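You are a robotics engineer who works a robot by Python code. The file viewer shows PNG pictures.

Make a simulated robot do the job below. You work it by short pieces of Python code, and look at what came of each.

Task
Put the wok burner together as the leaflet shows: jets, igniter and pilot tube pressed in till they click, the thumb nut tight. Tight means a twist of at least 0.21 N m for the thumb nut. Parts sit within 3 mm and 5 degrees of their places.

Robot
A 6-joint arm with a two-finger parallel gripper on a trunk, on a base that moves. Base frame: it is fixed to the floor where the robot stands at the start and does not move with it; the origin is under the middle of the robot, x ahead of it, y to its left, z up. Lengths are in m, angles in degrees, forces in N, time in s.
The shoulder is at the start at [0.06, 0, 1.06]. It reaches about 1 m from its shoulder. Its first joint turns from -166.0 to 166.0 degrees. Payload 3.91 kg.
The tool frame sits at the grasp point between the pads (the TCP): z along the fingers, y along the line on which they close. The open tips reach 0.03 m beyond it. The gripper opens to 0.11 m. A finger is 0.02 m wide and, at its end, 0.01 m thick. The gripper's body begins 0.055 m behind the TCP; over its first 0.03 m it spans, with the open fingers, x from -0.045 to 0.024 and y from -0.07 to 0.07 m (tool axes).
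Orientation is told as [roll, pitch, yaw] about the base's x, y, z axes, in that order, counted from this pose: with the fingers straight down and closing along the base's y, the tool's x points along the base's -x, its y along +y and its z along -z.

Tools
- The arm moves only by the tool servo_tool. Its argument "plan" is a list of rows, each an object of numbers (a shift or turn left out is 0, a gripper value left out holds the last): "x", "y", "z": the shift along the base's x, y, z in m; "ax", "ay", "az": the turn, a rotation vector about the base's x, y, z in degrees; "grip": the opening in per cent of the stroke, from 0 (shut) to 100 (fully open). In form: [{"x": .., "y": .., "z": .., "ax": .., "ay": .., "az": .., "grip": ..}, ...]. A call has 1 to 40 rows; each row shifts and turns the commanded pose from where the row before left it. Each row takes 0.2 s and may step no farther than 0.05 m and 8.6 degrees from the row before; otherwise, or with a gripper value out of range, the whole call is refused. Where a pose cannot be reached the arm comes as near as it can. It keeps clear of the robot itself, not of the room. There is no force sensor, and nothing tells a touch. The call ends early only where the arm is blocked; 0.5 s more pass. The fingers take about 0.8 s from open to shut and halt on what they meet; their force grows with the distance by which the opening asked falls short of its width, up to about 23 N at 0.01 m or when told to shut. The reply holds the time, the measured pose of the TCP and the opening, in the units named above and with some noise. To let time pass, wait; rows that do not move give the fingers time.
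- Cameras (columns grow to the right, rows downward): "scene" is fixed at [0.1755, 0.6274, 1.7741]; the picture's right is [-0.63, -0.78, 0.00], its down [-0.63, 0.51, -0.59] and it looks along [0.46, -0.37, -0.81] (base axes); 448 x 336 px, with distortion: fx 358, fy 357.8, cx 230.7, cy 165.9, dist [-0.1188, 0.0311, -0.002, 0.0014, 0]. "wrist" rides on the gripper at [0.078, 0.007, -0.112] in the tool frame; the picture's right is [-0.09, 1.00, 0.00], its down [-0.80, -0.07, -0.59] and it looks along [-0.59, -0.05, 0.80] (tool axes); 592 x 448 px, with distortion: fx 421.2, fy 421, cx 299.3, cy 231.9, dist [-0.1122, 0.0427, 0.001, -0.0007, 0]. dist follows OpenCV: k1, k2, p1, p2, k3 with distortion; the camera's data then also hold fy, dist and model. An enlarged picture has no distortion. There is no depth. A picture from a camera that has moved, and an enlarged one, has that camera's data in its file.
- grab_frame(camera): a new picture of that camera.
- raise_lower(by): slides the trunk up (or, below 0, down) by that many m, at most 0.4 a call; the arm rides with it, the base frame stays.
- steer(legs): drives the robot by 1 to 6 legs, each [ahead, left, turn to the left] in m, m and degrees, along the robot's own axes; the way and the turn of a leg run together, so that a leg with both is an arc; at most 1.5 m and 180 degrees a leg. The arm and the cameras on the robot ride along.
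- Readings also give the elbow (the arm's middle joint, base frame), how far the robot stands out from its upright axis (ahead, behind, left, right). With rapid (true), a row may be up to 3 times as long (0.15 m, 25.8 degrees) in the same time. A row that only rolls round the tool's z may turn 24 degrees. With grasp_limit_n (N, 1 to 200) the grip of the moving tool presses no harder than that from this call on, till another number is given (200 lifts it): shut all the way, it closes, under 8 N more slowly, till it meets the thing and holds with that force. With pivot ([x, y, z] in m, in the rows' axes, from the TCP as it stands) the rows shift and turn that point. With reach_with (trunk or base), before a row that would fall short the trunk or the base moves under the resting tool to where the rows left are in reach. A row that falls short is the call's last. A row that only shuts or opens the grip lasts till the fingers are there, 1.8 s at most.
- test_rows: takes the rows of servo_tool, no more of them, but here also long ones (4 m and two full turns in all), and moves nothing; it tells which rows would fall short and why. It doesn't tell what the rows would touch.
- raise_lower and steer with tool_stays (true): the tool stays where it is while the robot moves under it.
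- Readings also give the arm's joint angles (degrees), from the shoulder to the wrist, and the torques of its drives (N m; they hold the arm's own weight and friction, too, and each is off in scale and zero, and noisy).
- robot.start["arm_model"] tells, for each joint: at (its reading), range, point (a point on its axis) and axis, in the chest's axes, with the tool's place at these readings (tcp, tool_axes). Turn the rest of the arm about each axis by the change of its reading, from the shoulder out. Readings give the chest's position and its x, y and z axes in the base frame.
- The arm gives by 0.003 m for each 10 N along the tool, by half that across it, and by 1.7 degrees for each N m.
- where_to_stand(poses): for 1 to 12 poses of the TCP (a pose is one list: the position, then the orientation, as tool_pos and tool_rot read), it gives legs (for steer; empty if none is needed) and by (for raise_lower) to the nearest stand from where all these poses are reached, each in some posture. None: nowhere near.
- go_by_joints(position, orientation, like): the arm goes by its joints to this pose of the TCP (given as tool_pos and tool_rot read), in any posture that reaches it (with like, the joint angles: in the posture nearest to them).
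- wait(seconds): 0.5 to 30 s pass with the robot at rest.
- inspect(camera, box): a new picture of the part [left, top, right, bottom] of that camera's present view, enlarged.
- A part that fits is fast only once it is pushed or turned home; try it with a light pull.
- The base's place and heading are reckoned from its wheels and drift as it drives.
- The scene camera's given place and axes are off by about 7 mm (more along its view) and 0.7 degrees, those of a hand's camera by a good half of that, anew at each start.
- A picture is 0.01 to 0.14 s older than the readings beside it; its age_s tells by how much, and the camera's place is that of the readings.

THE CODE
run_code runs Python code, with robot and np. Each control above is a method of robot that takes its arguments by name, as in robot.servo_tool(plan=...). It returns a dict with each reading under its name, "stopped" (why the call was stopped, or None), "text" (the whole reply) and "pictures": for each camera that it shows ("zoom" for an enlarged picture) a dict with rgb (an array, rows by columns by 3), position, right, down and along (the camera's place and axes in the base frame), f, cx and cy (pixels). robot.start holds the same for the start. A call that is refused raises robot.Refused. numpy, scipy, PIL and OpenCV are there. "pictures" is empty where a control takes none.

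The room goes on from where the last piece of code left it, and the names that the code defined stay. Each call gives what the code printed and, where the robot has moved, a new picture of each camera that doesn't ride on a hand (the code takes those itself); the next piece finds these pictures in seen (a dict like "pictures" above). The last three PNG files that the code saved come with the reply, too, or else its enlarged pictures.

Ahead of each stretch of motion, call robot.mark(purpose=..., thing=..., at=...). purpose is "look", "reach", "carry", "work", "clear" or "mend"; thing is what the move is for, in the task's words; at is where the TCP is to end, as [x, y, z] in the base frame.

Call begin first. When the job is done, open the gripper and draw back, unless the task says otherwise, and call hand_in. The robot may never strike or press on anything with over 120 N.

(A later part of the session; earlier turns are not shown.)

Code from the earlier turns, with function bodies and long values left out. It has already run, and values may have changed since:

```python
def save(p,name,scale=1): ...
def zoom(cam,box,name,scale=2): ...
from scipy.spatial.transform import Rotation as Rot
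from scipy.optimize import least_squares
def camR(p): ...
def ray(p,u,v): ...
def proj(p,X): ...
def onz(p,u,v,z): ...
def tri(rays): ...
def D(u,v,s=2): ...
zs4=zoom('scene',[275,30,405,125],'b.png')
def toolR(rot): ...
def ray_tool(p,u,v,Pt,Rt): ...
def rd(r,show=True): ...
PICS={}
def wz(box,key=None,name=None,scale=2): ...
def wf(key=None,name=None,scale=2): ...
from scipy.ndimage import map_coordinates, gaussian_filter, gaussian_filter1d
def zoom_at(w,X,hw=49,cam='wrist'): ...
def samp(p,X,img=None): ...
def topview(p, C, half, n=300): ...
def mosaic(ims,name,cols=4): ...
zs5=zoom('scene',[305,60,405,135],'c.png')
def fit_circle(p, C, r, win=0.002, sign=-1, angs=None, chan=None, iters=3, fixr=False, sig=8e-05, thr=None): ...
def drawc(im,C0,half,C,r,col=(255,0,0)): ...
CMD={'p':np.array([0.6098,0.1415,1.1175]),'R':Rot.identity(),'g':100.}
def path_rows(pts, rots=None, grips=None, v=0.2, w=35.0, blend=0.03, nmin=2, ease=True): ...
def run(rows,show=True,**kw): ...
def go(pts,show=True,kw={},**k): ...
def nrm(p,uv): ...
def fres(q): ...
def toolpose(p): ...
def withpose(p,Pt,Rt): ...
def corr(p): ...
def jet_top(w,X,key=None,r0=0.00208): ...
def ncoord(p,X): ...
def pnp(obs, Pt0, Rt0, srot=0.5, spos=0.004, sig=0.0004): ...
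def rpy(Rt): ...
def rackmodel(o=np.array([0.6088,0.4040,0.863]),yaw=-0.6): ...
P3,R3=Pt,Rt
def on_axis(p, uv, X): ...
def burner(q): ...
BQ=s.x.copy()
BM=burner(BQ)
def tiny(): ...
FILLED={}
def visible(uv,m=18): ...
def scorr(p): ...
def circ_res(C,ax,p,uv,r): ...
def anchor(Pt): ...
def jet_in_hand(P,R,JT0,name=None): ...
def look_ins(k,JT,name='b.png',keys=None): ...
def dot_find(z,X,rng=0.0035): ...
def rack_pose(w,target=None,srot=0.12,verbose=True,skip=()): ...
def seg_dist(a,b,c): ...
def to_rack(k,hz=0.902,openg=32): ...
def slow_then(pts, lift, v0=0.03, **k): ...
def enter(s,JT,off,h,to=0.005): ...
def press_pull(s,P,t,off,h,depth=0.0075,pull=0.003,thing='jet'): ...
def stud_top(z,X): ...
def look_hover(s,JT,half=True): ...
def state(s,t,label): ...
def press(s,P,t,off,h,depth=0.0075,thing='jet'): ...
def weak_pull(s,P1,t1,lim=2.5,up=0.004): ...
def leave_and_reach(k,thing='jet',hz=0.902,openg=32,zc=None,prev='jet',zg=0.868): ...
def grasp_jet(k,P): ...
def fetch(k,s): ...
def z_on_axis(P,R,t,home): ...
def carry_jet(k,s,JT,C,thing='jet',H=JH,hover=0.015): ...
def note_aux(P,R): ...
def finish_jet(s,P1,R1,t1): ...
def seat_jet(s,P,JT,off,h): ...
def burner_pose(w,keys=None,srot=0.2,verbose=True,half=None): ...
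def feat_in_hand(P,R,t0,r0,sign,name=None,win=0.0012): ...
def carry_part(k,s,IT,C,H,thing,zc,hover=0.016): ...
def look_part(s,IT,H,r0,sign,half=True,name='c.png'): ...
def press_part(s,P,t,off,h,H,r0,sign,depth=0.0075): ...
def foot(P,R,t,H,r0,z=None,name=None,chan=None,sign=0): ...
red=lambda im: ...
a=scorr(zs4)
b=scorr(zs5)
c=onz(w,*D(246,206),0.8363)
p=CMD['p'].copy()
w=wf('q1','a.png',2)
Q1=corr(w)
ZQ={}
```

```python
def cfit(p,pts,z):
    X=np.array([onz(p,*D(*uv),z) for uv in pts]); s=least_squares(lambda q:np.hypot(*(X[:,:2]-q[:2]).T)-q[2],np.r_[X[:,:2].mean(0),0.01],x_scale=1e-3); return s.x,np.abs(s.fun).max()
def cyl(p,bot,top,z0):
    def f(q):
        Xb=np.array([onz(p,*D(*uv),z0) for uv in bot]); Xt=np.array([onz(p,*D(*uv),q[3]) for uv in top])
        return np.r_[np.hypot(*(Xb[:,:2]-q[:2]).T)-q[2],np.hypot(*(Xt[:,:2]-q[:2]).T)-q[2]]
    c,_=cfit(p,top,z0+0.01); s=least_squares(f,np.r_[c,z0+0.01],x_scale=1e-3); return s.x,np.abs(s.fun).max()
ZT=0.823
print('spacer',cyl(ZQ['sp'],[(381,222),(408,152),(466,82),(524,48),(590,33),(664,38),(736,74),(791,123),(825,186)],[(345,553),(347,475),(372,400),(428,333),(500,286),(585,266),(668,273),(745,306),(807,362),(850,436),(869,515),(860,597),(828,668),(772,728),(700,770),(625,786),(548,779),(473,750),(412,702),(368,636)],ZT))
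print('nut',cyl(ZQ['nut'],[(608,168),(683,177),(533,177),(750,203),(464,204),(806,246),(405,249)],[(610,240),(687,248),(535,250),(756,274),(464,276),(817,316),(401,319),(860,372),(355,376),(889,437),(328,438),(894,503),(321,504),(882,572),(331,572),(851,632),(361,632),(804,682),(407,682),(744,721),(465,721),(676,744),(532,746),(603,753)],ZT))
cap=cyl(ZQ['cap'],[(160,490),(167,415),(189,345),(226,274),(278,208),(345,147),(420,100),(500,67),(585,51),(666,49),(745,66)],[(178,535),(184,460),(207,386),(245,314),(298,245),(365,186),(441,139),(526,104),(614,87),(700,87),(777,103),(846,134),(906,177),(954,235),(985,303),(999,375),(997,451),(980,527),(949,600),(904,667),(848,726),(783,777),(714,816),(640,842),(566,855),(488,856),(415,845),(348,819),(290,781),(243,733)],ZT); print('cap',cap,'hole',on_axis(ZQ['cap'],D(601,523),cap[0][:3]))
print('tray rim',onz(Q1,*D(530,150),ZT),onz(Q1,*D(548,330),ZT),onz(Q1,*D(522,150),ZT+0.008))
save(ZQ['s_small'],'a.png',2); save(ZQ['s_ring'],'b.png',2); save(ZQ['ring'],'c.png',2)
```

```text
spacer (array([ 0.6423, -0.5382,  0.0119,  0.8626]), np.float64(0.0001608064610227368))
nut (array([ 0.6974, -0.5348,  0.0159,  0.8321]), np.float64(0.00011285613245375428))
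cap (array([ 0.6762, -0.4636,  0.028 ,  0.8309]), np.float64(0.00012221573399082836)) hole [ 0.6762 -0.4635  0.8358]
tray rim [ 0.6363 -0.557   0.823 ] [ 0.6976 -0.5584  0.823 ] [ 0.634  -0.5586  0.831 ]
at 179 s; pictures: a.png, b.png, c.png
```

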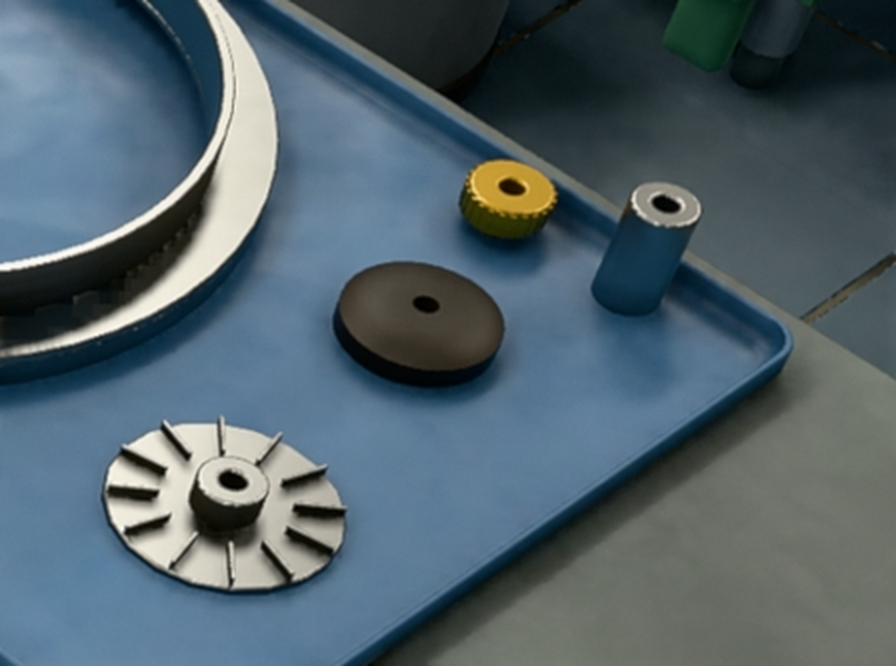

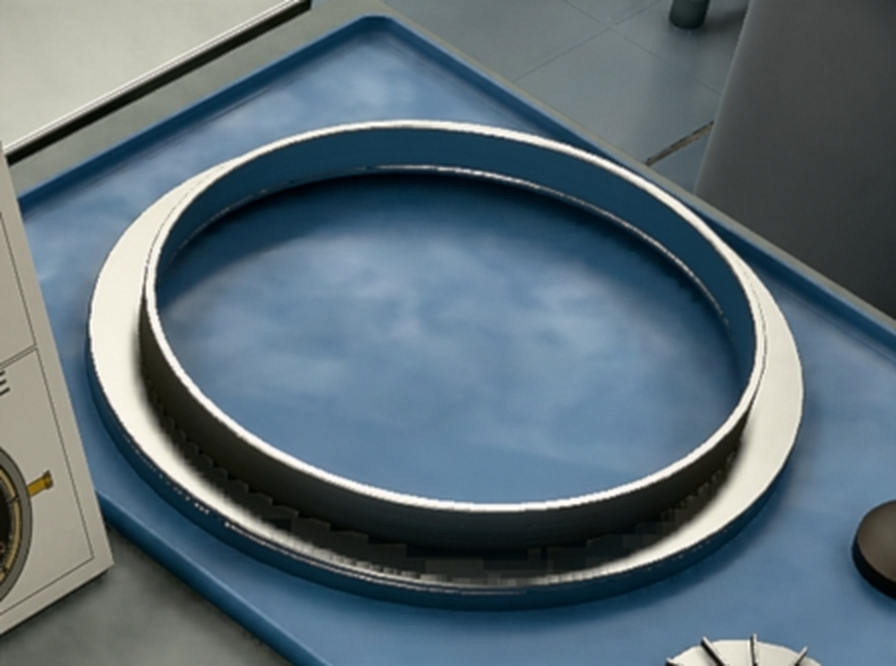

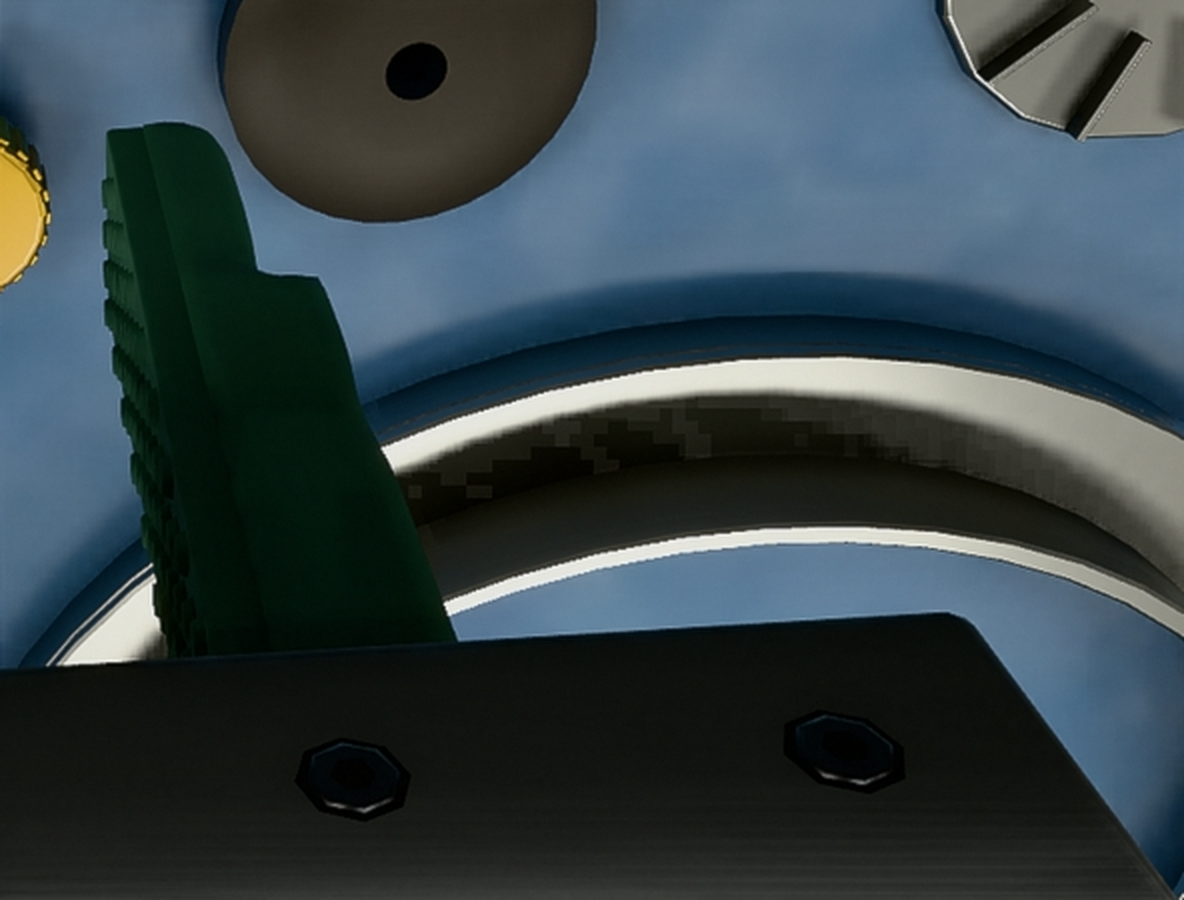

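```python
anchor(Q1['Pt']-0.25*(Q1['Pt']-CMD['p']))
tgt=np.array([0.6423,-0.5382,0.874])
robot.mark(purpose='reach',thing='spacer',at=[float(x) for x in tgt])
run(path_rows([[tgt[0],tgt[1],0.92],tgt],v=0.1,blend=0.02,grips=[(0,38)])+[{'grip':30},{'grip':24},{'grip':0}])
w=wf('q2','a.png',1); Q2=corr(w); P,R=Q2['Pt'],Q2['Rt']; print(P,rpy(R))
zq=withpose(wz([215,115,365,230],name='b.png'),P,R)
for k,X,r0 in (('cap',np.array([0.6762,-0.4635,0.8358]),0.0047),):
    z=corr(zoom_at(Q2,X)); print(k,fit_circle(z,X,r0,0.003,sign=1,iters=5), fit_circle(ZQ['cap'],X,r0,0.003,sign=1,iters=5))
```

```text
t 181.8 cmd [ 0.6423 -0.5382  0.874 ] dev mm [ 1.1  0.  -0.5] rot [0.1, 0.0, 0.3] open 0.0233 tq [1.1, -30.02, 0.78, -9.38, -0.92, -0.12, -0.16] chest z 1.0611 stop None
[ 0.6427 -0.5386  0.8751] [-0.0974 -0.0617  0.2602]
cap (array([ 0.6781, -0.4637,  0.8358]), np.float64(0.00456628773846375), np.float64(3.271143801714463e-06), 90) (array([ 0.6762, -0.4636,  0.8358]), np.float64(0.004548082560469857), np.float64(4.7282193807256755e-06), 90)
at 182 s; pictures: scene, a.png, b.png
```

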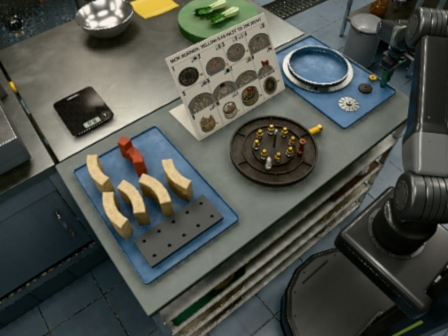

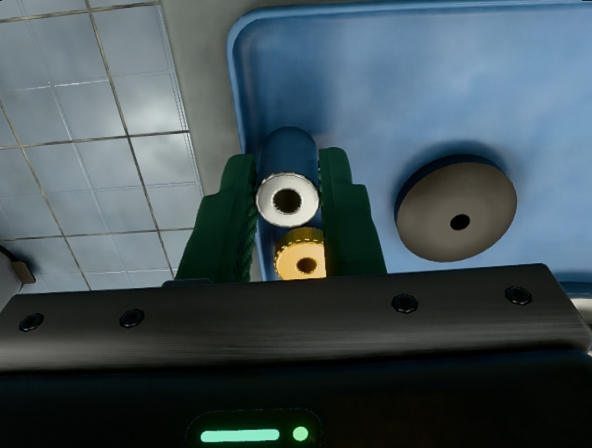

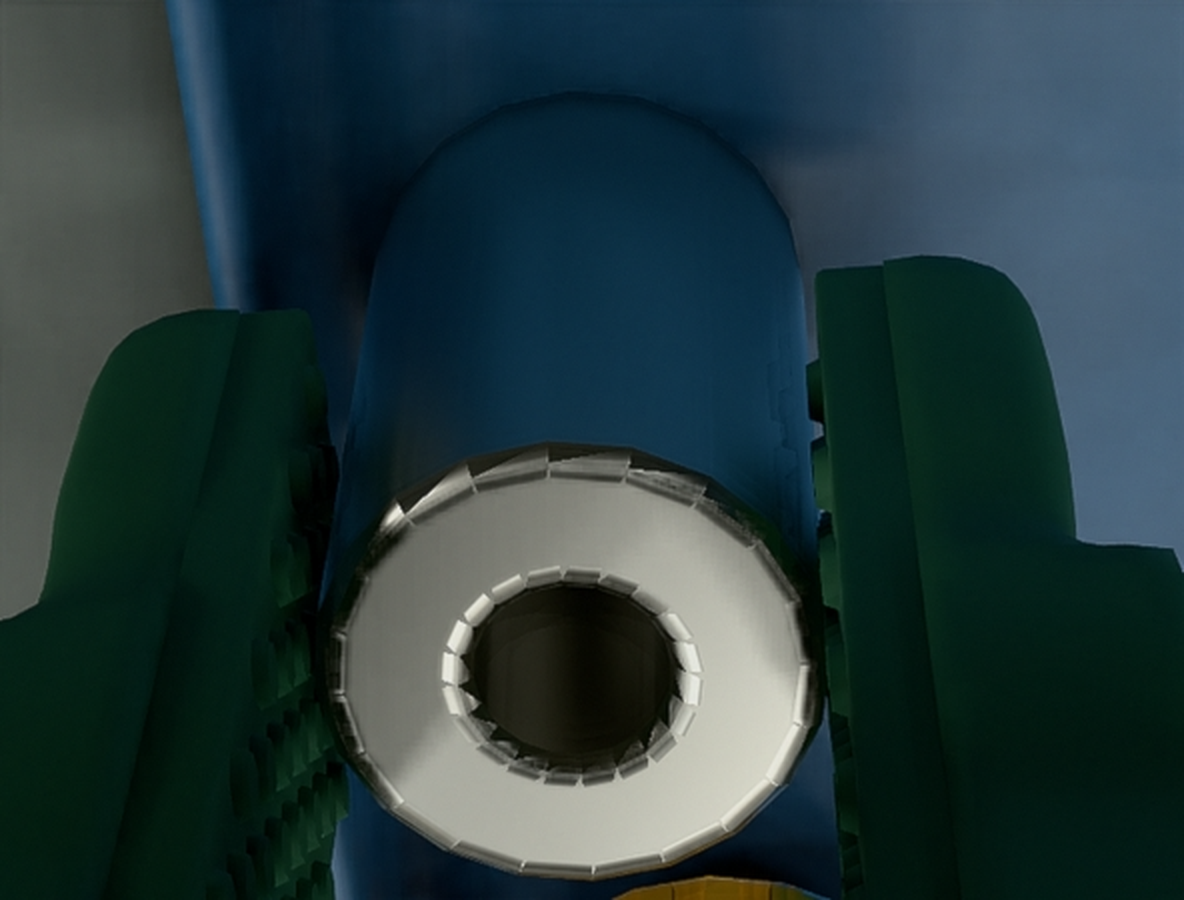

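```python
def toolcam(p): return withpose(p,np.zeros(3),np.eye(3))
def cyl_in_hand(p,bot,top,r,H,z0):
    p=toolcam(p)
    def f(q):
        Xb=np.array([onz(p,*D(*uv),q[2]+q[3]) for uv in bot]); Xt=np.array([onz(p,*D(*uv),q[2]) for uv in top])
        return np.r_[np.hypot(*(Xb[:,:2]-q[:2]).T)-r,np.hypot(*(Xt[:,:2]-q[:2]).T)-r,(q[3]-H)*0.1]
    s=least_squares(f,[0,0,z0,H],x_scale=1e-3); return s.x,np.abs(s.fun).max()
q,e=cyl_in_hand(zq,[(397,208),(436,148),(499,106),(566,92),(636,96),(696,120),(754,165),(790,220)],[(398,500),(467,459),(547,442),(631,449),(708,478),(779,531),(815,612),(826,690),(790,780),(730,832),(664,865),(593,879),(521,872),(452,850),(394,810),(350,758)],0.012,0.0396,0.011); print(q*1e3,e*1e3)
ST,rs,n=feat_in_hand(P,R,np.r_[q[:2],q[2]-0.0005],0.0048,1,'c.png'); print(ST*1e3,rs,n)
SB=np.r_[q[:2],q[2]+q[3]]   # centre of the spacer's lower end, tool frame
anchor(P); p=CMD['p'].copy()
STUD=np.array([BQ[0]+0.0002,BQ[1],0.931])
robot.mark(purpose='carry',thing='spacer',at=[float(STUD[0]),float(STUD[1]),float(0.849+SB[2])])
hov=np.array([STUD[0]+SB[0],STUD[1]-SB[1]-0.001,0.931+SB[2]+0.014])
run(slow_then([[p[0],p[1],1.015],[hov[0],hov[1],1.015],hov],np.array([0,0,0.008]),v0=0.04,v=0.19,blend=[0.07,0.018]))
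w=wf('q3','a.png',2)
P,R=burner_pose(w)
```

```text
[-2.5707 -0.1948 14.4609 40.6989] 0.2539602254771345
[-2.6472 -0.2282 13.9611] 0.005128574845959664 72
t 187.4 cmd [0.6766 0.0379 1.0002] dev mm [-0.  -0.6  0.2] rot [0.0, 0.0, 0.3] open 0.0233 tq [0.88, -19.28, 0.75, -7.98, -0.86, -0.04, -0.15] chest z 1.0604 stop None
burner pnp ['a', 'd', 'e', 'h'] dev mm [-0.7  -2.01 -1.37] rpy [ 0.11 -0.24  0.31] res [-0.  -0.  -0.   0.1  0.  -0.   0.  -0. ]
at 187 s; pictures: scene, c.png, a.png
```

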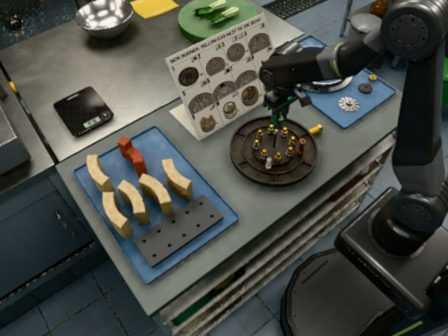

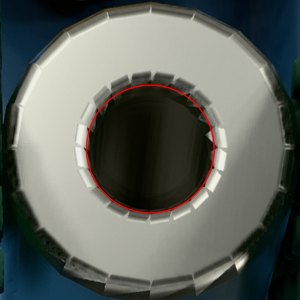

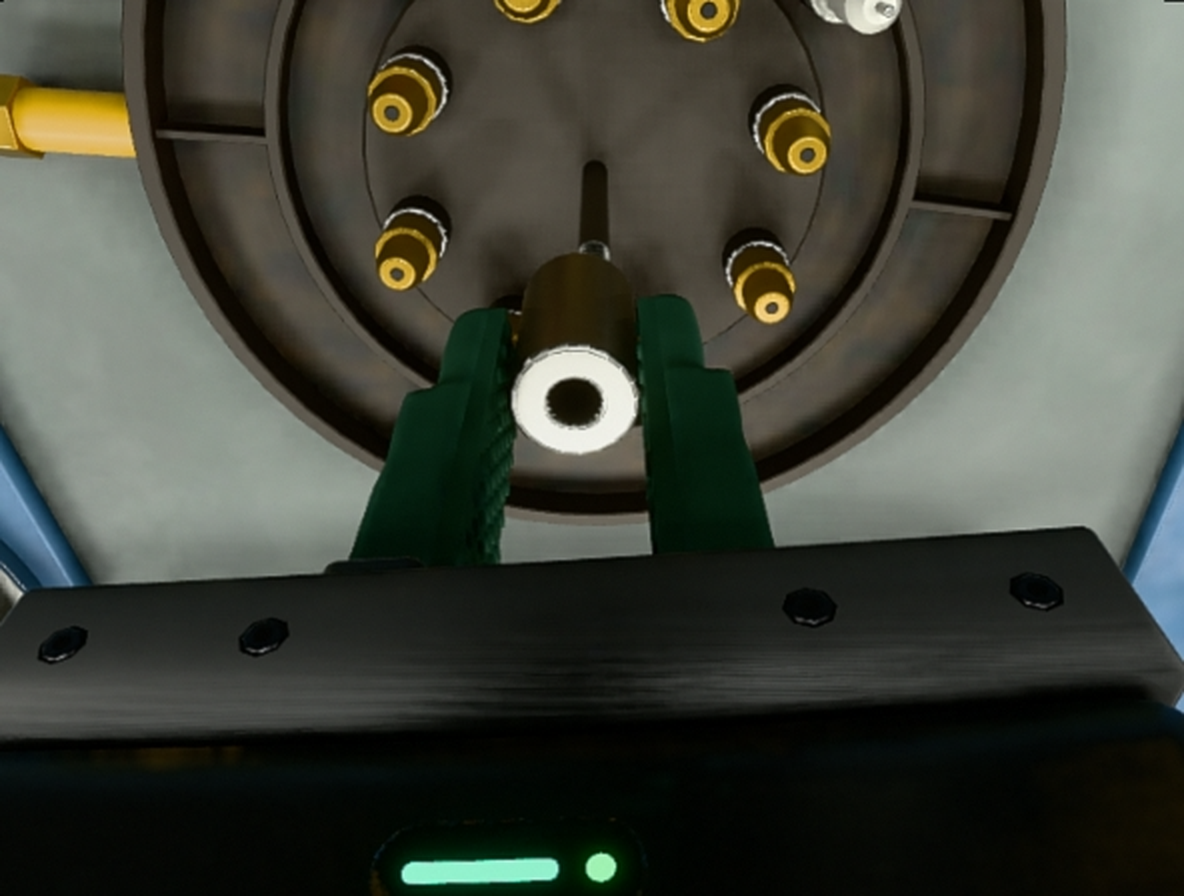

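```python
blue=lambda im:np.clip(im[...,2]-im[...,0]+40,0,255)
far=np.r_[np.arange(-60,110,2.)]
for nm,p in (('q1',Q1),('q2',Q2),('zq',ZQ['cap'])):
    print(nm,fit_circle(p,np.array([0.677,-0.4636,0.8309]),0.028,0.003,sign=1,angs=np.arange(0,360,2.),chan=blue,iters=4,sig=0.0002))
q,e=cyl_in_hand(zq,[(397,208),(436,148),(499,106),(566,92),(636,96),(696,120),(754,165),(790,220)],[(398,500),(467,459),(547,442),(631,449),(708,478),(779,531),(815,612),(826,690),(790,780),(730,832),(664,865),(593,879),(521,872),(452,850),(394,810),(350,758)],0.0119,0.0396,0.011); print(q*1e3,e*1e3)
P,R=burner_pose(PICS['q3'])
zz=withpose(wz([240,70,338,144],name='a.png'),P,R)
t,r_,n=feat_in_hand(P,R,ST,0.0051,1,None); print(t*1e3,r_,n)
for S in (SB,np.r_[q[:2],q[2]+q[3]]): print((P+R@S-STUD)*1e3)
```

```text
q1 (array([ 0.6758, -0.464 ,  0.8309]), np.float64(0.02763353820258186), np.float64(6.941353217924072e-05), 180)
q2 (array([ 0.6777, -0.4641,  0.8309]), np.float64(0.027779957690280778), np.float64(6.764403403239361e-05), 180)
zq (array([ 0.6762, -0.4636,  0.8309]), np.float64(0.02788930006447337), np.float64(4.178688616368956e-05), 180)
[-1.9084 -0.1013 13.3905 40.3745] 0.2505708871967296
burner pnp ['a', 'd', 'e', 'h'] dev mm [-0.7  -2.   -1.37] rpy [ 0.11 -0.24  0.31] res [-0.  -0.  -0.   0.1  0.  -0.   0.  -0. ]
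[-2.8103 -0.2784 13.9617] 0.0050508756893036175 79
[-0.4697 -2.8862 12.6403]
[-1.1383 -2.7989 14.0325]
at 187 s; pictures: a.png
```

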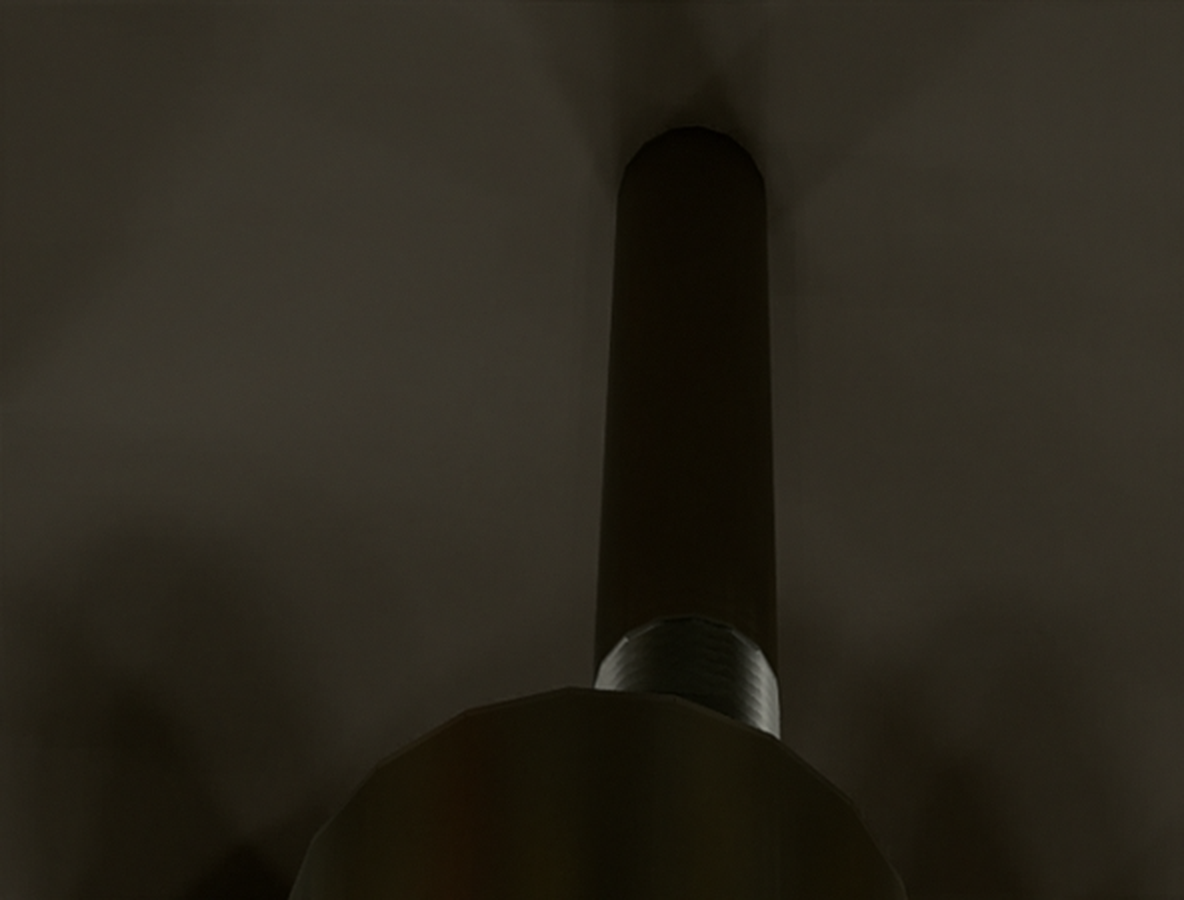

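```python
SB=np.array([-0.0016,-0.0001,0.0528])
def align(P,R,S,target,h_to,gain=0.8,v=0.03):
    off=P+R@S-target; anchor(P); p=CMD['p'].copy(); d=np.r_[-off[:2]*gain,0]; dz=h_to-off[2]
    run(path_rows([p+d+[0,0,max(dz*0.3,-0.004)],p+d+[0,0,dz]],v=v,blend=0.002))
    w=wf(); P,R=burner_pose(w); off=P+R@S-target; print('off mm',np.round(off*1e3,2)); return P,R,off
P,R,off=align(P,R,SB,STUD,0.003)
wz([240,70,338,144],name='a.png',scale=1)
```

```text
t 188.7 cmd [0.6771 0.0381 0.9868] dev mm [0.3 0.7 1. ] rot [0.0, 0.0, 0.3] open 0.0233 tq [0.16, -19.94, 0.73, -7.56, -0.83, -0.02, -0.07] chest z 1.0604 stop None
burner pnp ['a', 'd', 'e', 'h'] dev mm [ 0.4   0.09 -0.74] rpy [ 0.1  -0.21  0.31] res [-0.1  0.  -0.1 -0.   0.1  0.   0.1 -0.1]
off mm [ 0.08 -0.48  2.26]
at 189 s; pictures: scene, a.png
```

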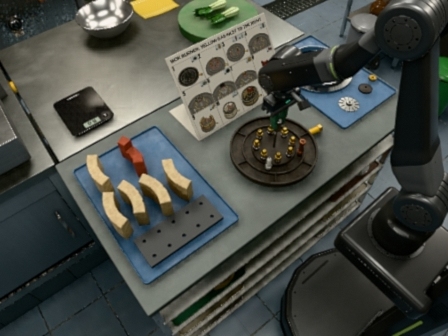

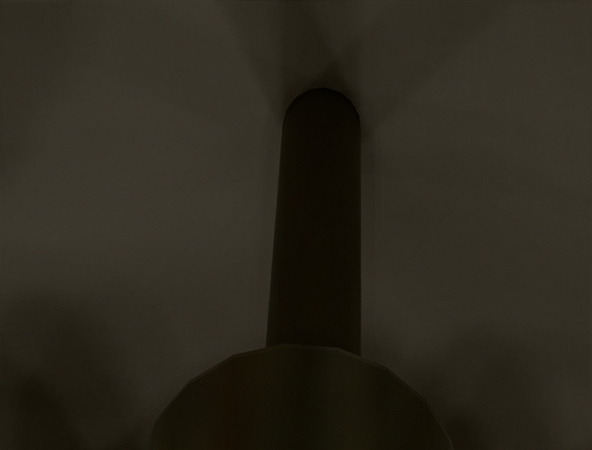

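```python
P,R,off=align(P,R,SB,STUD,-0.007,gain=0.7,v=0.02)
t,r_,n=feat_in_hand(P,R,ST,0.0051,1,None); print(t*1e3,r_,n)
tiny()
```

```text
t 190.0 cmd [0.6774 0.0385 0.9768] dev mm [0.5 2.1 0.9] rot [0.0, 0.0, 0.3] open 0.0233 tq [0.87, -19.84, 0.66, -7.89, -0.85, 0.01, -0.1] chest z 1.0604 stop None
burner pnp ['a', 'd', 'e', 'h'] dev mm [ 0.69 -0.32 -0.04] rpy [ 0.1  -0.25  0.3 ] res [-0. -0. -0.  0.  0.  0.  0. -0.]
off mm [ 0.75 -0.46 -7.03]
[-2.7119 -0.27   13.9613] 0.005122961286454681 74
at 190 s; pictures: scene, t.png
```

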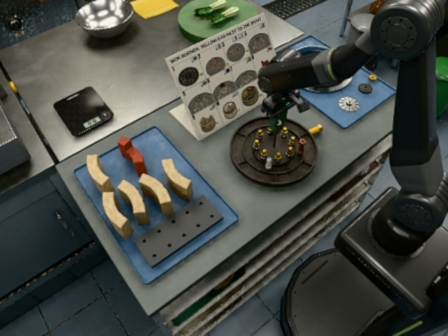

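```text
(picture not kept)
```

```python
P,R,off=align(P,R,SB,STUD,0.849-0.931,gain=0.6,v=0.055)
t,r_,n=feat_in_hand(P,R,ST,0.0051,1,None); print(t*1e3,r_,n)
w=wf(None,'a.png',2)
```

```text
t 192.1 cmd [0.6777 0.0385 0.9018] dev mm [-0.1  0.5  2.6] rot [0.0, -0.1, 0.3] open 0.0233 tq [0.28, -19.96, 0.75, -4.27, -0.49, 0.33, -0.14] chest z 1.0604 stop None
burner pnp ['a', 'b', 'c', 'd', 'e', 'h'] dev mm [-0.16  0.22  0.74] rpy [ 0.12 -0.32  0.32] res [-0.  -0.1 -0.  -0.   0.  -0.1  0.   0.1  0.1 -0.  -0.   0.1]
off mm [  0.2    0.06 -81.26]
[-3.6403 -0.3205 13.9664] 0.005348505785533514 56
at 192 s; pictures: scene, a.png
```

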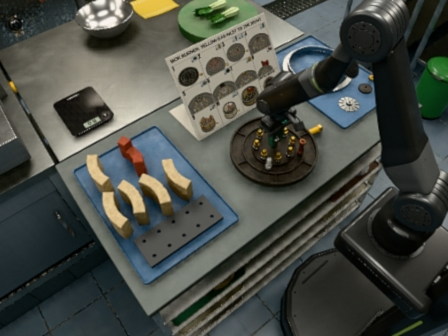

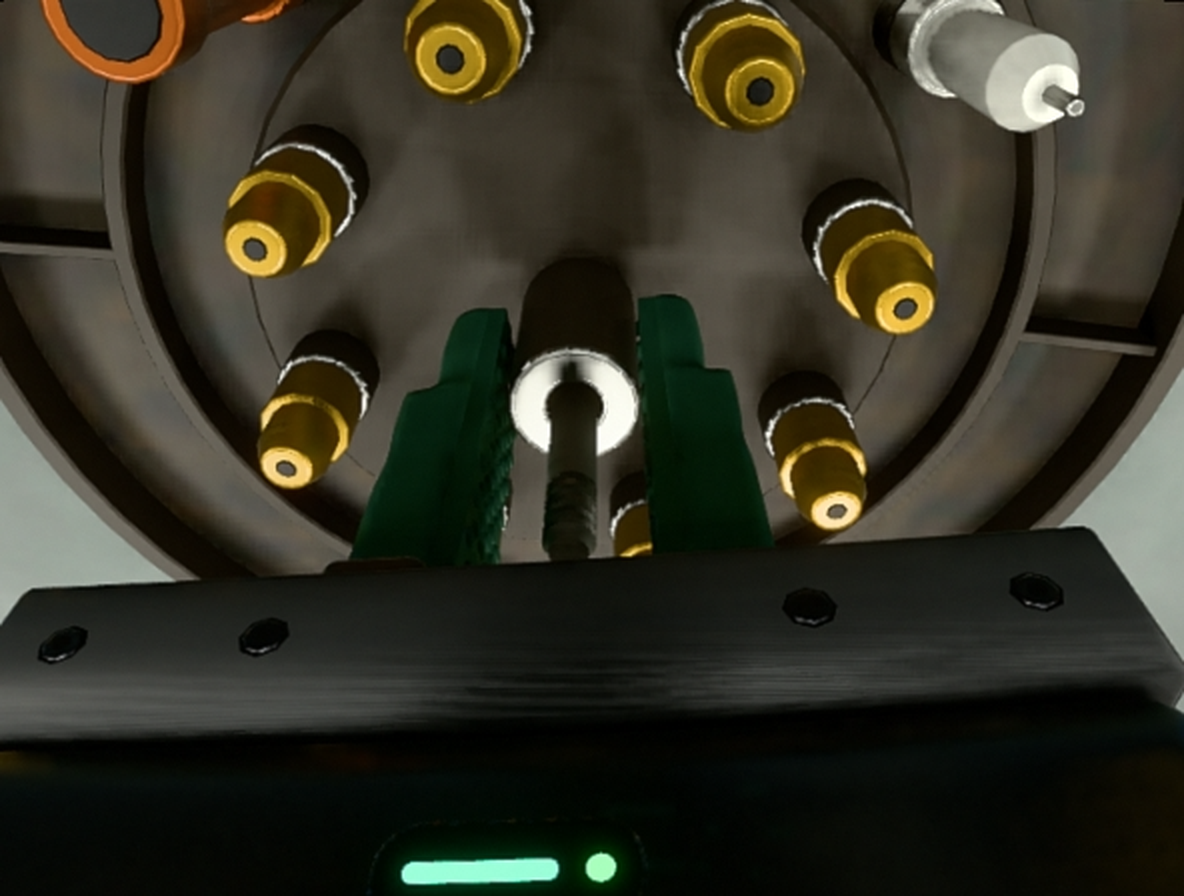

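```python
anchor(P); p=CMD['p'].copy()
robot.mark(purpose='clear',thing='spacer',at=[float(x) for x in p])
run([{'grip':38}],show=False)
robot.mark(purpose='reach',thing='swirl disc',at=[0.659,-0.338,0.862])
r=go([[p[0],p[1],1.0],[0.659,-0.338,0.985],[0.659,-0.338,0.915]],v=0.19,blend=[0.025,0.05])
w=wf('q4','a.png',2); Q4=corr(w); print(Q4['Pt'],rpy(Q4['Rt']))
zl=zoom('scene',[205,72,259,112],'b.png',2)
```

```text
t 197.0 cmd [ 0.659 -0.338  0.915] dev mm [-0.6  1.9 -0.8] rot [0.0, 0.0, 0.3] open 0.0414 tq [0.63, -24.9, 0.77, -7.13, -0.86, -0.09, -0.09] chest z 1.0599 stop None
[ 0.6584 -0.3363  0.9145] [-0.0797 -0.1014  0.2702]
at 197 s; pictures: scene, a.png, b.png
```

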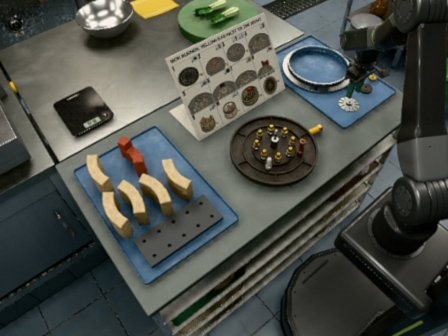

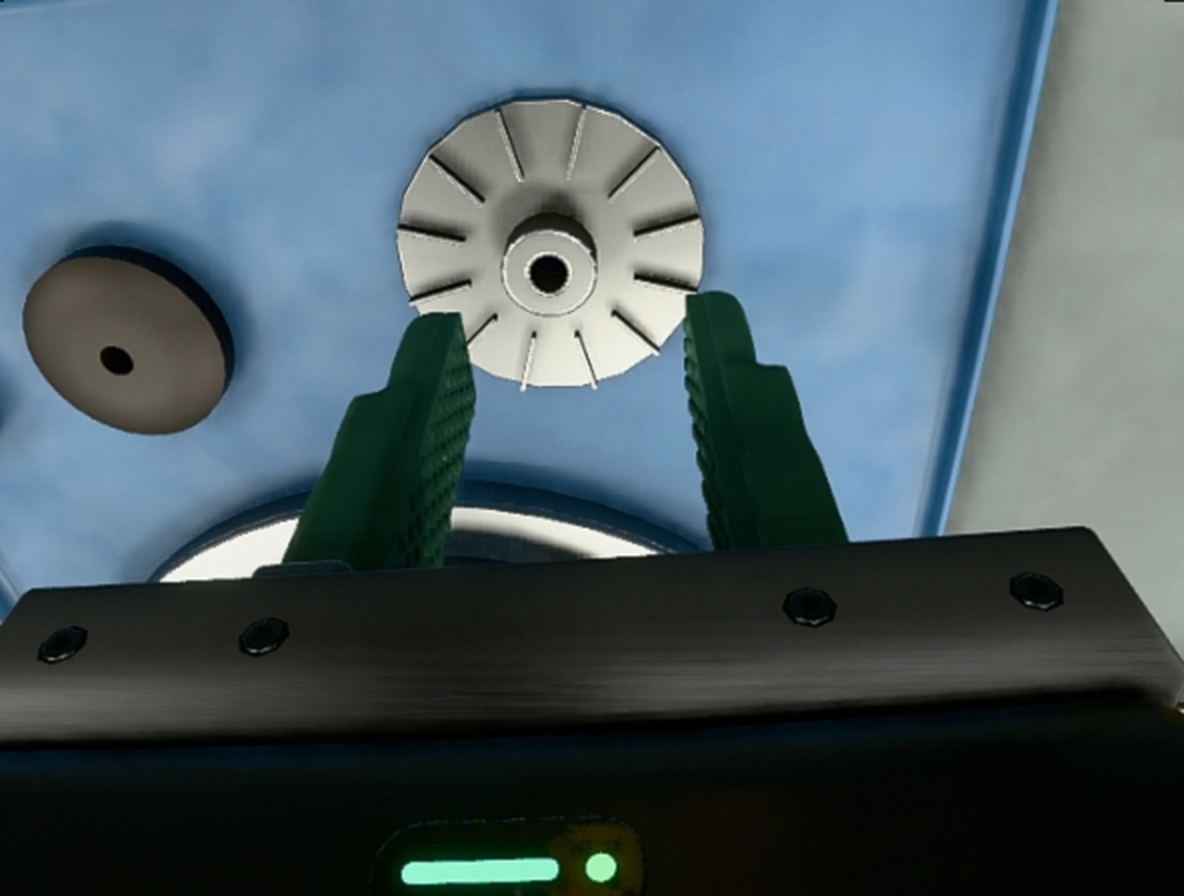

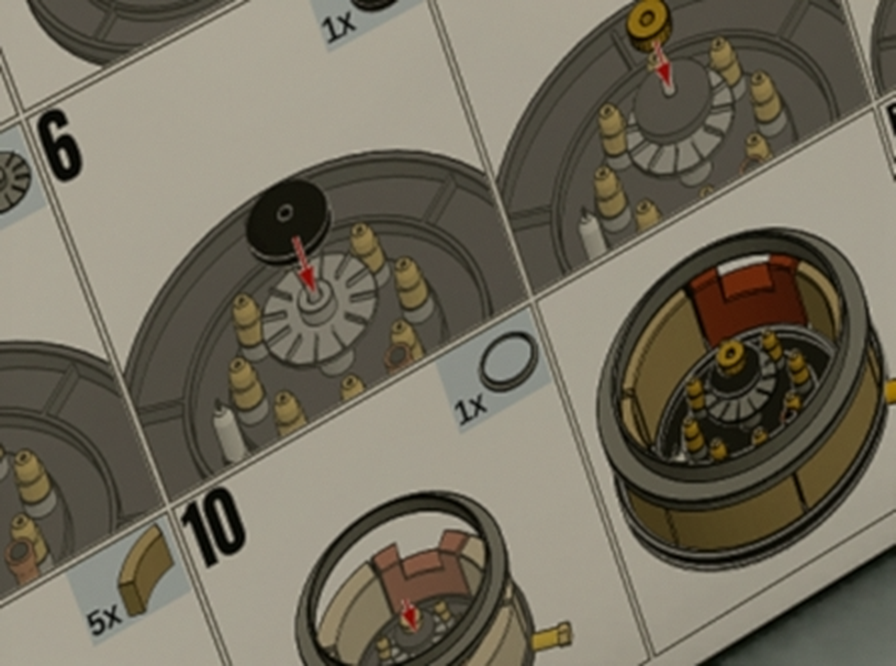

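```python
tips={'h':(239,299),'a':(238,364),'b':(285,396),'c':(350,381),'d':(400,326),'e':(404,263),'f':(358,229)}
src=np.array([(BM[k]-BQ[:3])[:2] for k in tips]); dst=np.array([D(*tips[k]) for k in tips])
A=np.linalg.lstsq(np.c_[src,np.ones(len(src))],dst,rcond=None)[0]; print(np.abs(np.c_[src,np.ones(len(src))]@A-dst).max())
img=np.mean([robot.inspect(camera='scene',box=[205,72,259,112])['pictures']['zoom']['rgb'].astype(float) for i in range(4)],0).mean(2)
cen=np.array(D(320,309)); print(A[2],cen)
a=np.linspace(0.075,-0.075,450); G=np.stack(np.broadcast_arrays(a[:,None],a[None,:]),-1)@A[:2]+cen
tv=map_coordinates(img,[G[...,1],G[...,0]],order=3); 
th=np.radians(np.arange(0,360,1.)); rr=np.linspace(0.026,0.037,12)
G=np.stack([np.cos(th)[:,None]*rr,np.sin(th)[:,None]*rr],-1)@A[:2]+cen; pr=map_coordinates(img,[G[...,1],G[...,0]],order=3).mean(1)
for lo,hi in ((0,360),(60,300),(90,210),(180,300)):
    m=(np.degrees(th)>=lo)&(np.degrees(th)<hi); c=np.sum(-(pr[m]-pr[m].mean())*np.exp(12j*th[m])); print(lo,hi,'leaflet vane angle',np.degrees(np.angle(c))/12%30,abs(c))
zd=corr(wz([188,38,362,200]))
X=onz(Q4,*D(550,240),0.826); C,r_,e,n=fit_circle(zd,X,0.0415,0.003,sign=0,chan=blue,iters=4,angs=np.arange(-80,81,2.)); print('disc',C,r_,n)
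tv2=topview(zd,np.r_[C[:2],0.828],0.05,450)
mosaic([np.repeat((tv*1.5).clip(0,255).astype(np.uint8)[...,None],3,2),tv2],'a.png',2); save(zd,'b.png',2)
print('burner frame angle',BQ[3]-22.5)
```

```text
0.7418307910105
[159.9944 156.1455] [159.75 154.25]
0 360 leaflet vane angle 18.52609496645838 2580.1199606127693
60 300 leaflet vane angle 18.587572531193715 1753.150382532779
90 210 leaflet vane angle 15.473481900691866 1210.0373206409968
180 300 leaflet vane angle 23.078378150954332 1260.9399010219988
disc [ 0.663  -0.3451  0.826 ] 0.03921207130784675 56
burner frame angle -10.053758659177772
at 197 s; pictures: a.png, b.png
```

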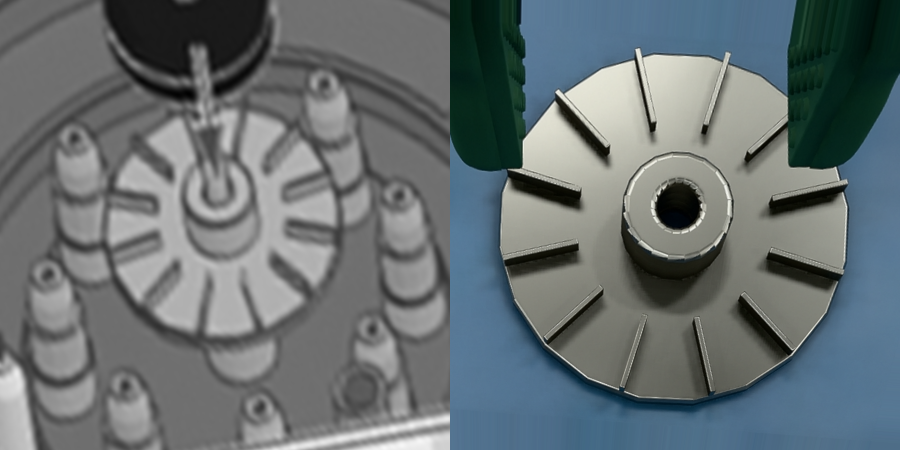

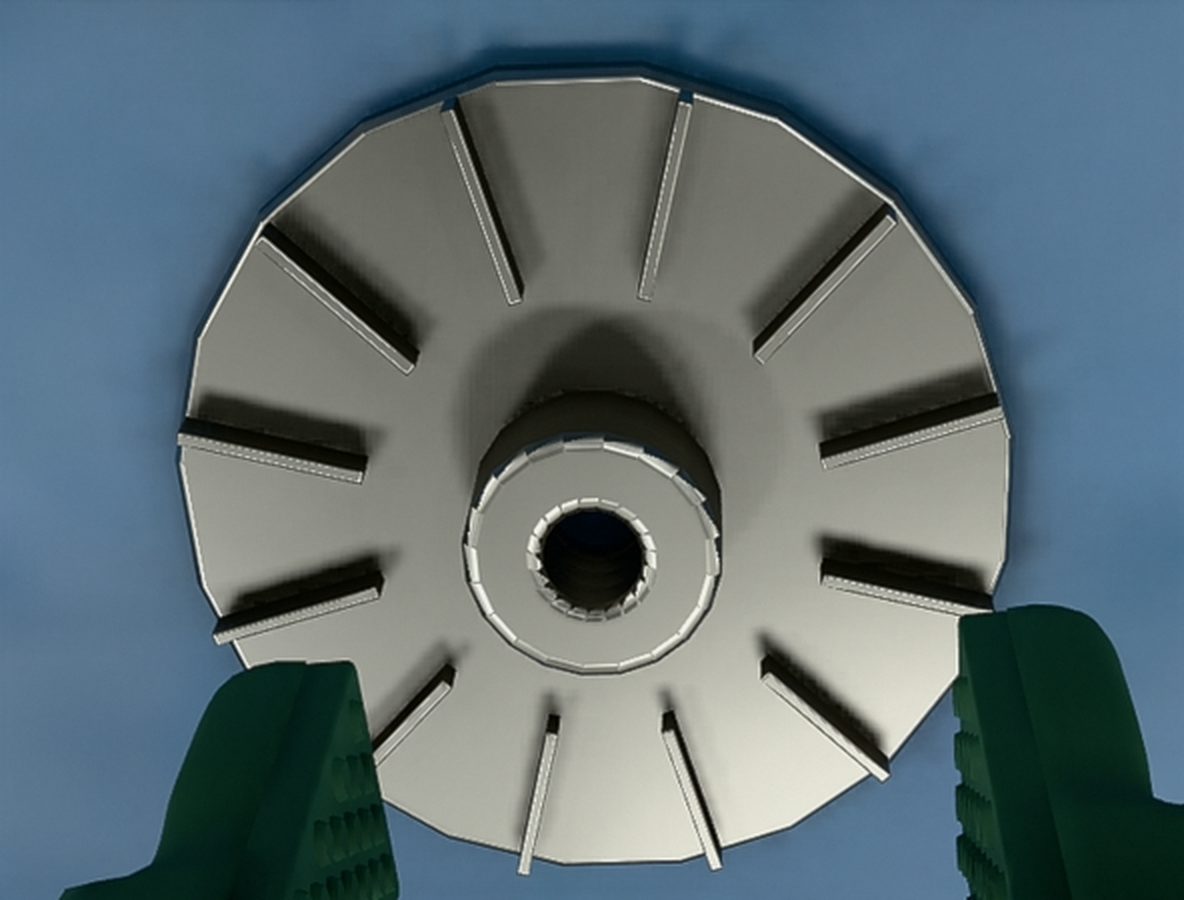

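```python
pl,e=cyl(zd,[(497,65),(640,62),(778,104),(361,119),(893,186)],[(495,80),(640,76),(778,119),(893,201),(974,314),(1010,437),(1005,566),(793,826),(684,861),(563,863),(447,835),(202,591),(179,463),(197,336),(261,221),(364,131)],ZT); print('plate',pl,e)
c=pl[:2]
hub=on_axis(zd,D(591,556),pl[:3]); print('hub top',hub, 'hub r',np.linalg.norm(onz(zd,*D(462,545),hub[2])-onz(zd,*D(722,555),hub[2]))/2)
vo=[(450,108),(685,100),(890,217),(1001,412),(886,775),(716,865),(523,872),(218,637),(181,437),(261,241)]; vi=[(514,300),(645,297),(760,358),(826,463),(824,579),(766,672),(669,728),(551,732),(449,683),(379,593),(361,478),(411,368)]
def f(q):
    X=np.array([onz(zd,*D(*uv),q[0]) for uv in vi]); return np.hypot(*(X[:,:2]-c).T)-q[1]
s=least_squares(f,[0.83,0.02],x_scale=1e-3); print('vane top z, inner r',s.x)
X=np.array([onz(zd,*D(*uv),s.x[0]) for uv in vo]); ang=np.degrees(np.arctan2(X[:,1]-c[1],X[:,0]-c[0]))%30; print(ang,ang.mean())
VANE=ang.mean()
z=corr(zoom_at(Q4,np.array([0.6762,-0.4636,0.8309]),hw=70)); print('cap',fit_circle(z,np.array([0.677,-0.4636,0.8309]),0.028,0.003,sign=1,angs=np.arange(0,360,2.),chan=blue,iters=4,sig=0.0001))
tiny()
```

```text
plate [ 0.6625 -0.3448  0.0389  0.828 ] 0.00022304218921937596
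hub top [ 0.6625 -0.3448  0.8381] hub r 0.011743753094545676
vane top z, inner r [0.8314 0.0219]
[11.9456 12.3549 12.429  12.0696 12.7297 12.5056 12.4794 12.6287 12.6959 12.6695] 12.450791254367207
cap (array([ 0.6782, -0.4653,  0.8309]), np.float64(0.028021032780201433), np.float64(4.685868399290083e-05), 180)
at 197 s; pictures: t.png
```

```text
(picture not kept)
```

```python
def yawR(a): return Rot.from_euler('z',a,degrees=True)
anchor(Q4['Pt']-0.2*(Q4['Pt']-CMD['p']))
tgt=np.array([0.6622,-0.3447,0.8632])
robot.mark(purpose='reach',thing='swirl disc',at=[float(x) for x in tgt])
run(path_rows([[tgt[0],tgt[1],0.885],tgt],rots=[yawR(-7.5),None],v=0.07,blend=0.012,grips=[(0,34)])+[{'grip':28},{'grip':23},{'grip':0}])
w=wf('q5','a.png',1); Q5=corr(w); P,R=Q5['Pt'],Q5['Rt']; print(P,rpy(R))
zd2=withpose(wz([165,75,415,264],name='b.png'),P,R)
```

```text
t 199.5 cmd [ 0.6622 -0.3447  0.8632] dev mm [0.2 0.5 0.3] rot [0.2, 0.2, -7.4] open 0.0234 tq [0.99, -26.04, 0.73, -7.33, -0.78, 0.02, -0.18] chest z 1.0598 stop None
[ 0.6615 -0.3462  0.8654] [ 0.1249  0.1041 -7.3756]
at 200 s; pictures: scene, a.png, b.png
```

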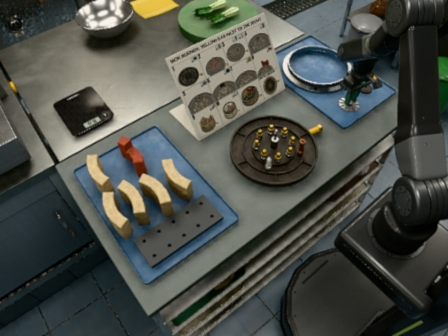

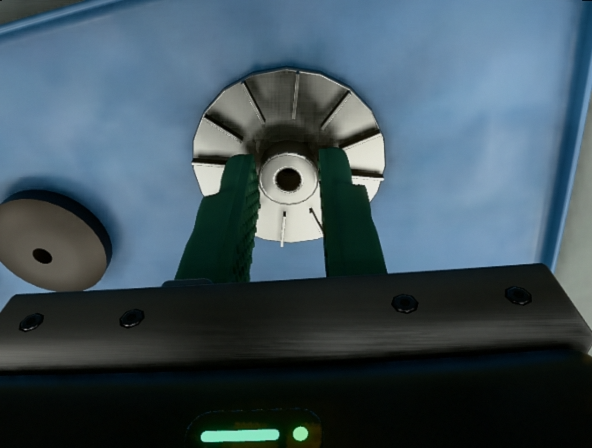

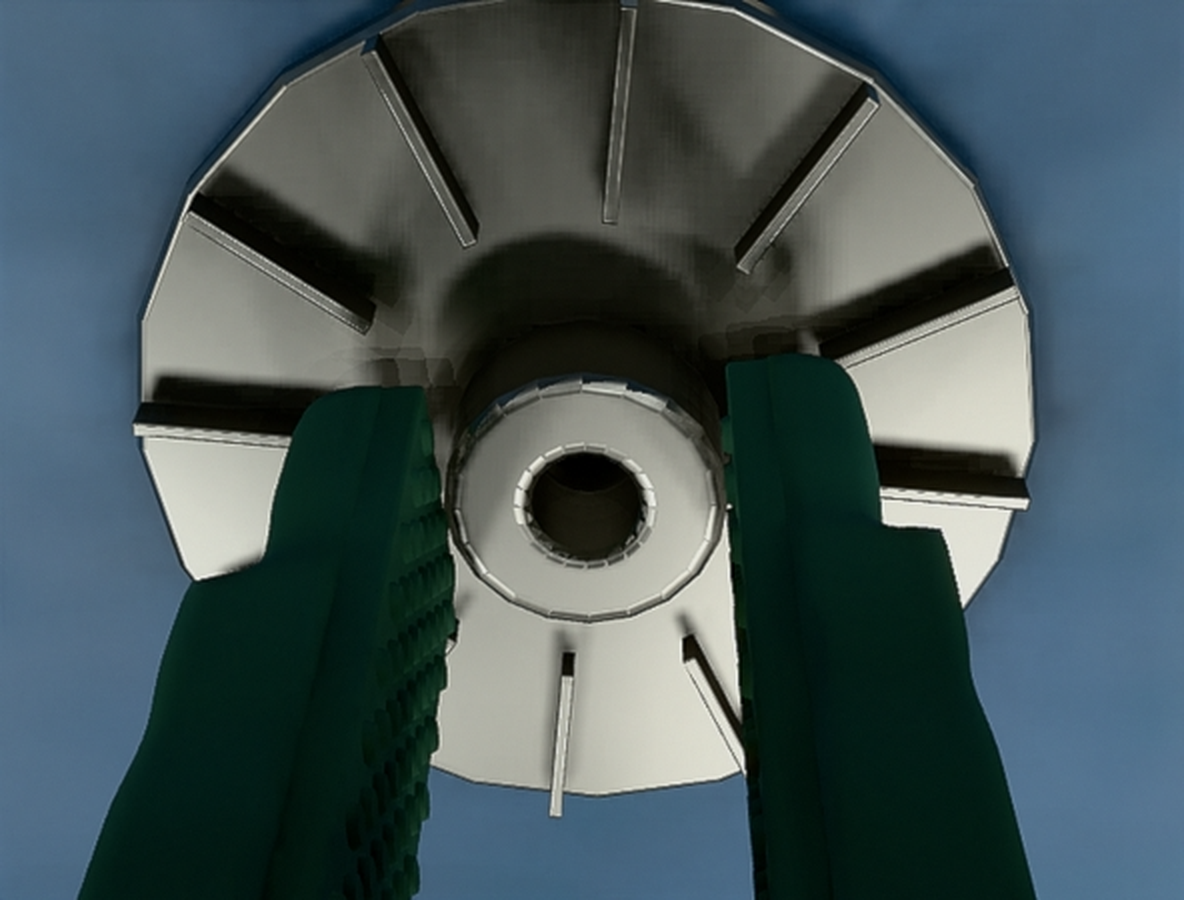

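```python
def disc_in_hand(p,vin,vout,plate,hubc):
    p=toolcam(p)
    def f(q):
        c=q[:2]; zp=q[2]
        Xp=np.array([onz(p,*D(*uv),zp) for uv in plate]); Xi=np.array([onz(p,*D(*uv),zp-0.0034) for uv in vin]); Xh=onz(p,*D(*hubc),zp-0.0101)
        return np.r_[np.hypot(*(Xp[:,:2]-c).T)-0.0387,np.hypot(*(Xi[:,:2]-c).T)-0.0218,(Xh[:2]-c)*2]
    s=least_squares(f,[0,0,0.035],x_scale=1e-3); c=s.x[:2]
    X=np.array([onz(p,*D(*uv),s.x[2]-0.0034) for uv in vout]); ang=np.degrees(np.arctan2(X[:,1]-c[1],-(X[:,0]-c[0])))
    return s.x,np.abs(s.fun).max(),ang%30
q,e,ang=disc_in_hand(zd2,[(470,243),(609,222),(743,270),(365,328),(567,677),(690,663)],[(371,56),(873,100),(1017,292),(1027,503),(556,815),(135,431),(189,217)],[(414,12),(743,9),(874,82),(974,186),(1030,313),(1035,440),(1003,563),(600,797),(472,781),(143,447),(141,319),(188,193),(283,85)],(585,505)); print(q*1e3,e*1e3,ang)
tiny()
```

```text
[-0.085   0.108  35.5747] 0.4178960322015618 [19.8249 19.8949 19.6116 19.9409 19.8538 20.4475 20.0715]
at 200 s; pictures: t.png
```

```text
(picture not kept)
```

```python
DB=np.array([q[0],q[1],q[2]+0.005]); anchor(P); p=CMD['p'].copy()
robot.mark(purpose='carry',thing='swirl disc',at=[float(STUD[0]),float(STUD[1]),float(0.8895+DB[2])])
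hov=np.array([STUD[0]+DB[0]+0.0005,STUD[1]-DB[1]+0.001,0.931+DB[2]+0.012])
run(slow_then([[p[0],p[1],1.0],[hov[0],hov[1],1.0],hov],np.array([0,0,0.008]),v0=0.03,v=0.17,blend=[0.07,0.016],rots=[None,yawR(0),None]))
w=wf('q6','a.png',2)
P,R=burner_pose(w)
zd3=withpose(wz([165,75,415,264]),P,R)
d=np.abs(zd3['rgb'].astype(float)-zd2['rgb']).mean(2); save(zd3,'b.png',2)
```

```text
t 204.2 cmd [0.6796 0.0396 0.9836] dev mm [ 0.7  0.7 -1.3] rot [-0.2, 0.1, 0.1] open 0.0234 tq [1.04, -20.18, 0.64, -7.63, -0.81, -0.07, -0.16] chest z 1.0598 stop None
burner pnp ['a', 'd', 'e'] dev mm [ 1.15  0.09 -2.16] rpy [ 0.07 -0.27  0.22] res [-0.  -0.1  0.   0.1  0.  -0. ]
at 204 s; pictures: scene, a.png, b.png
```

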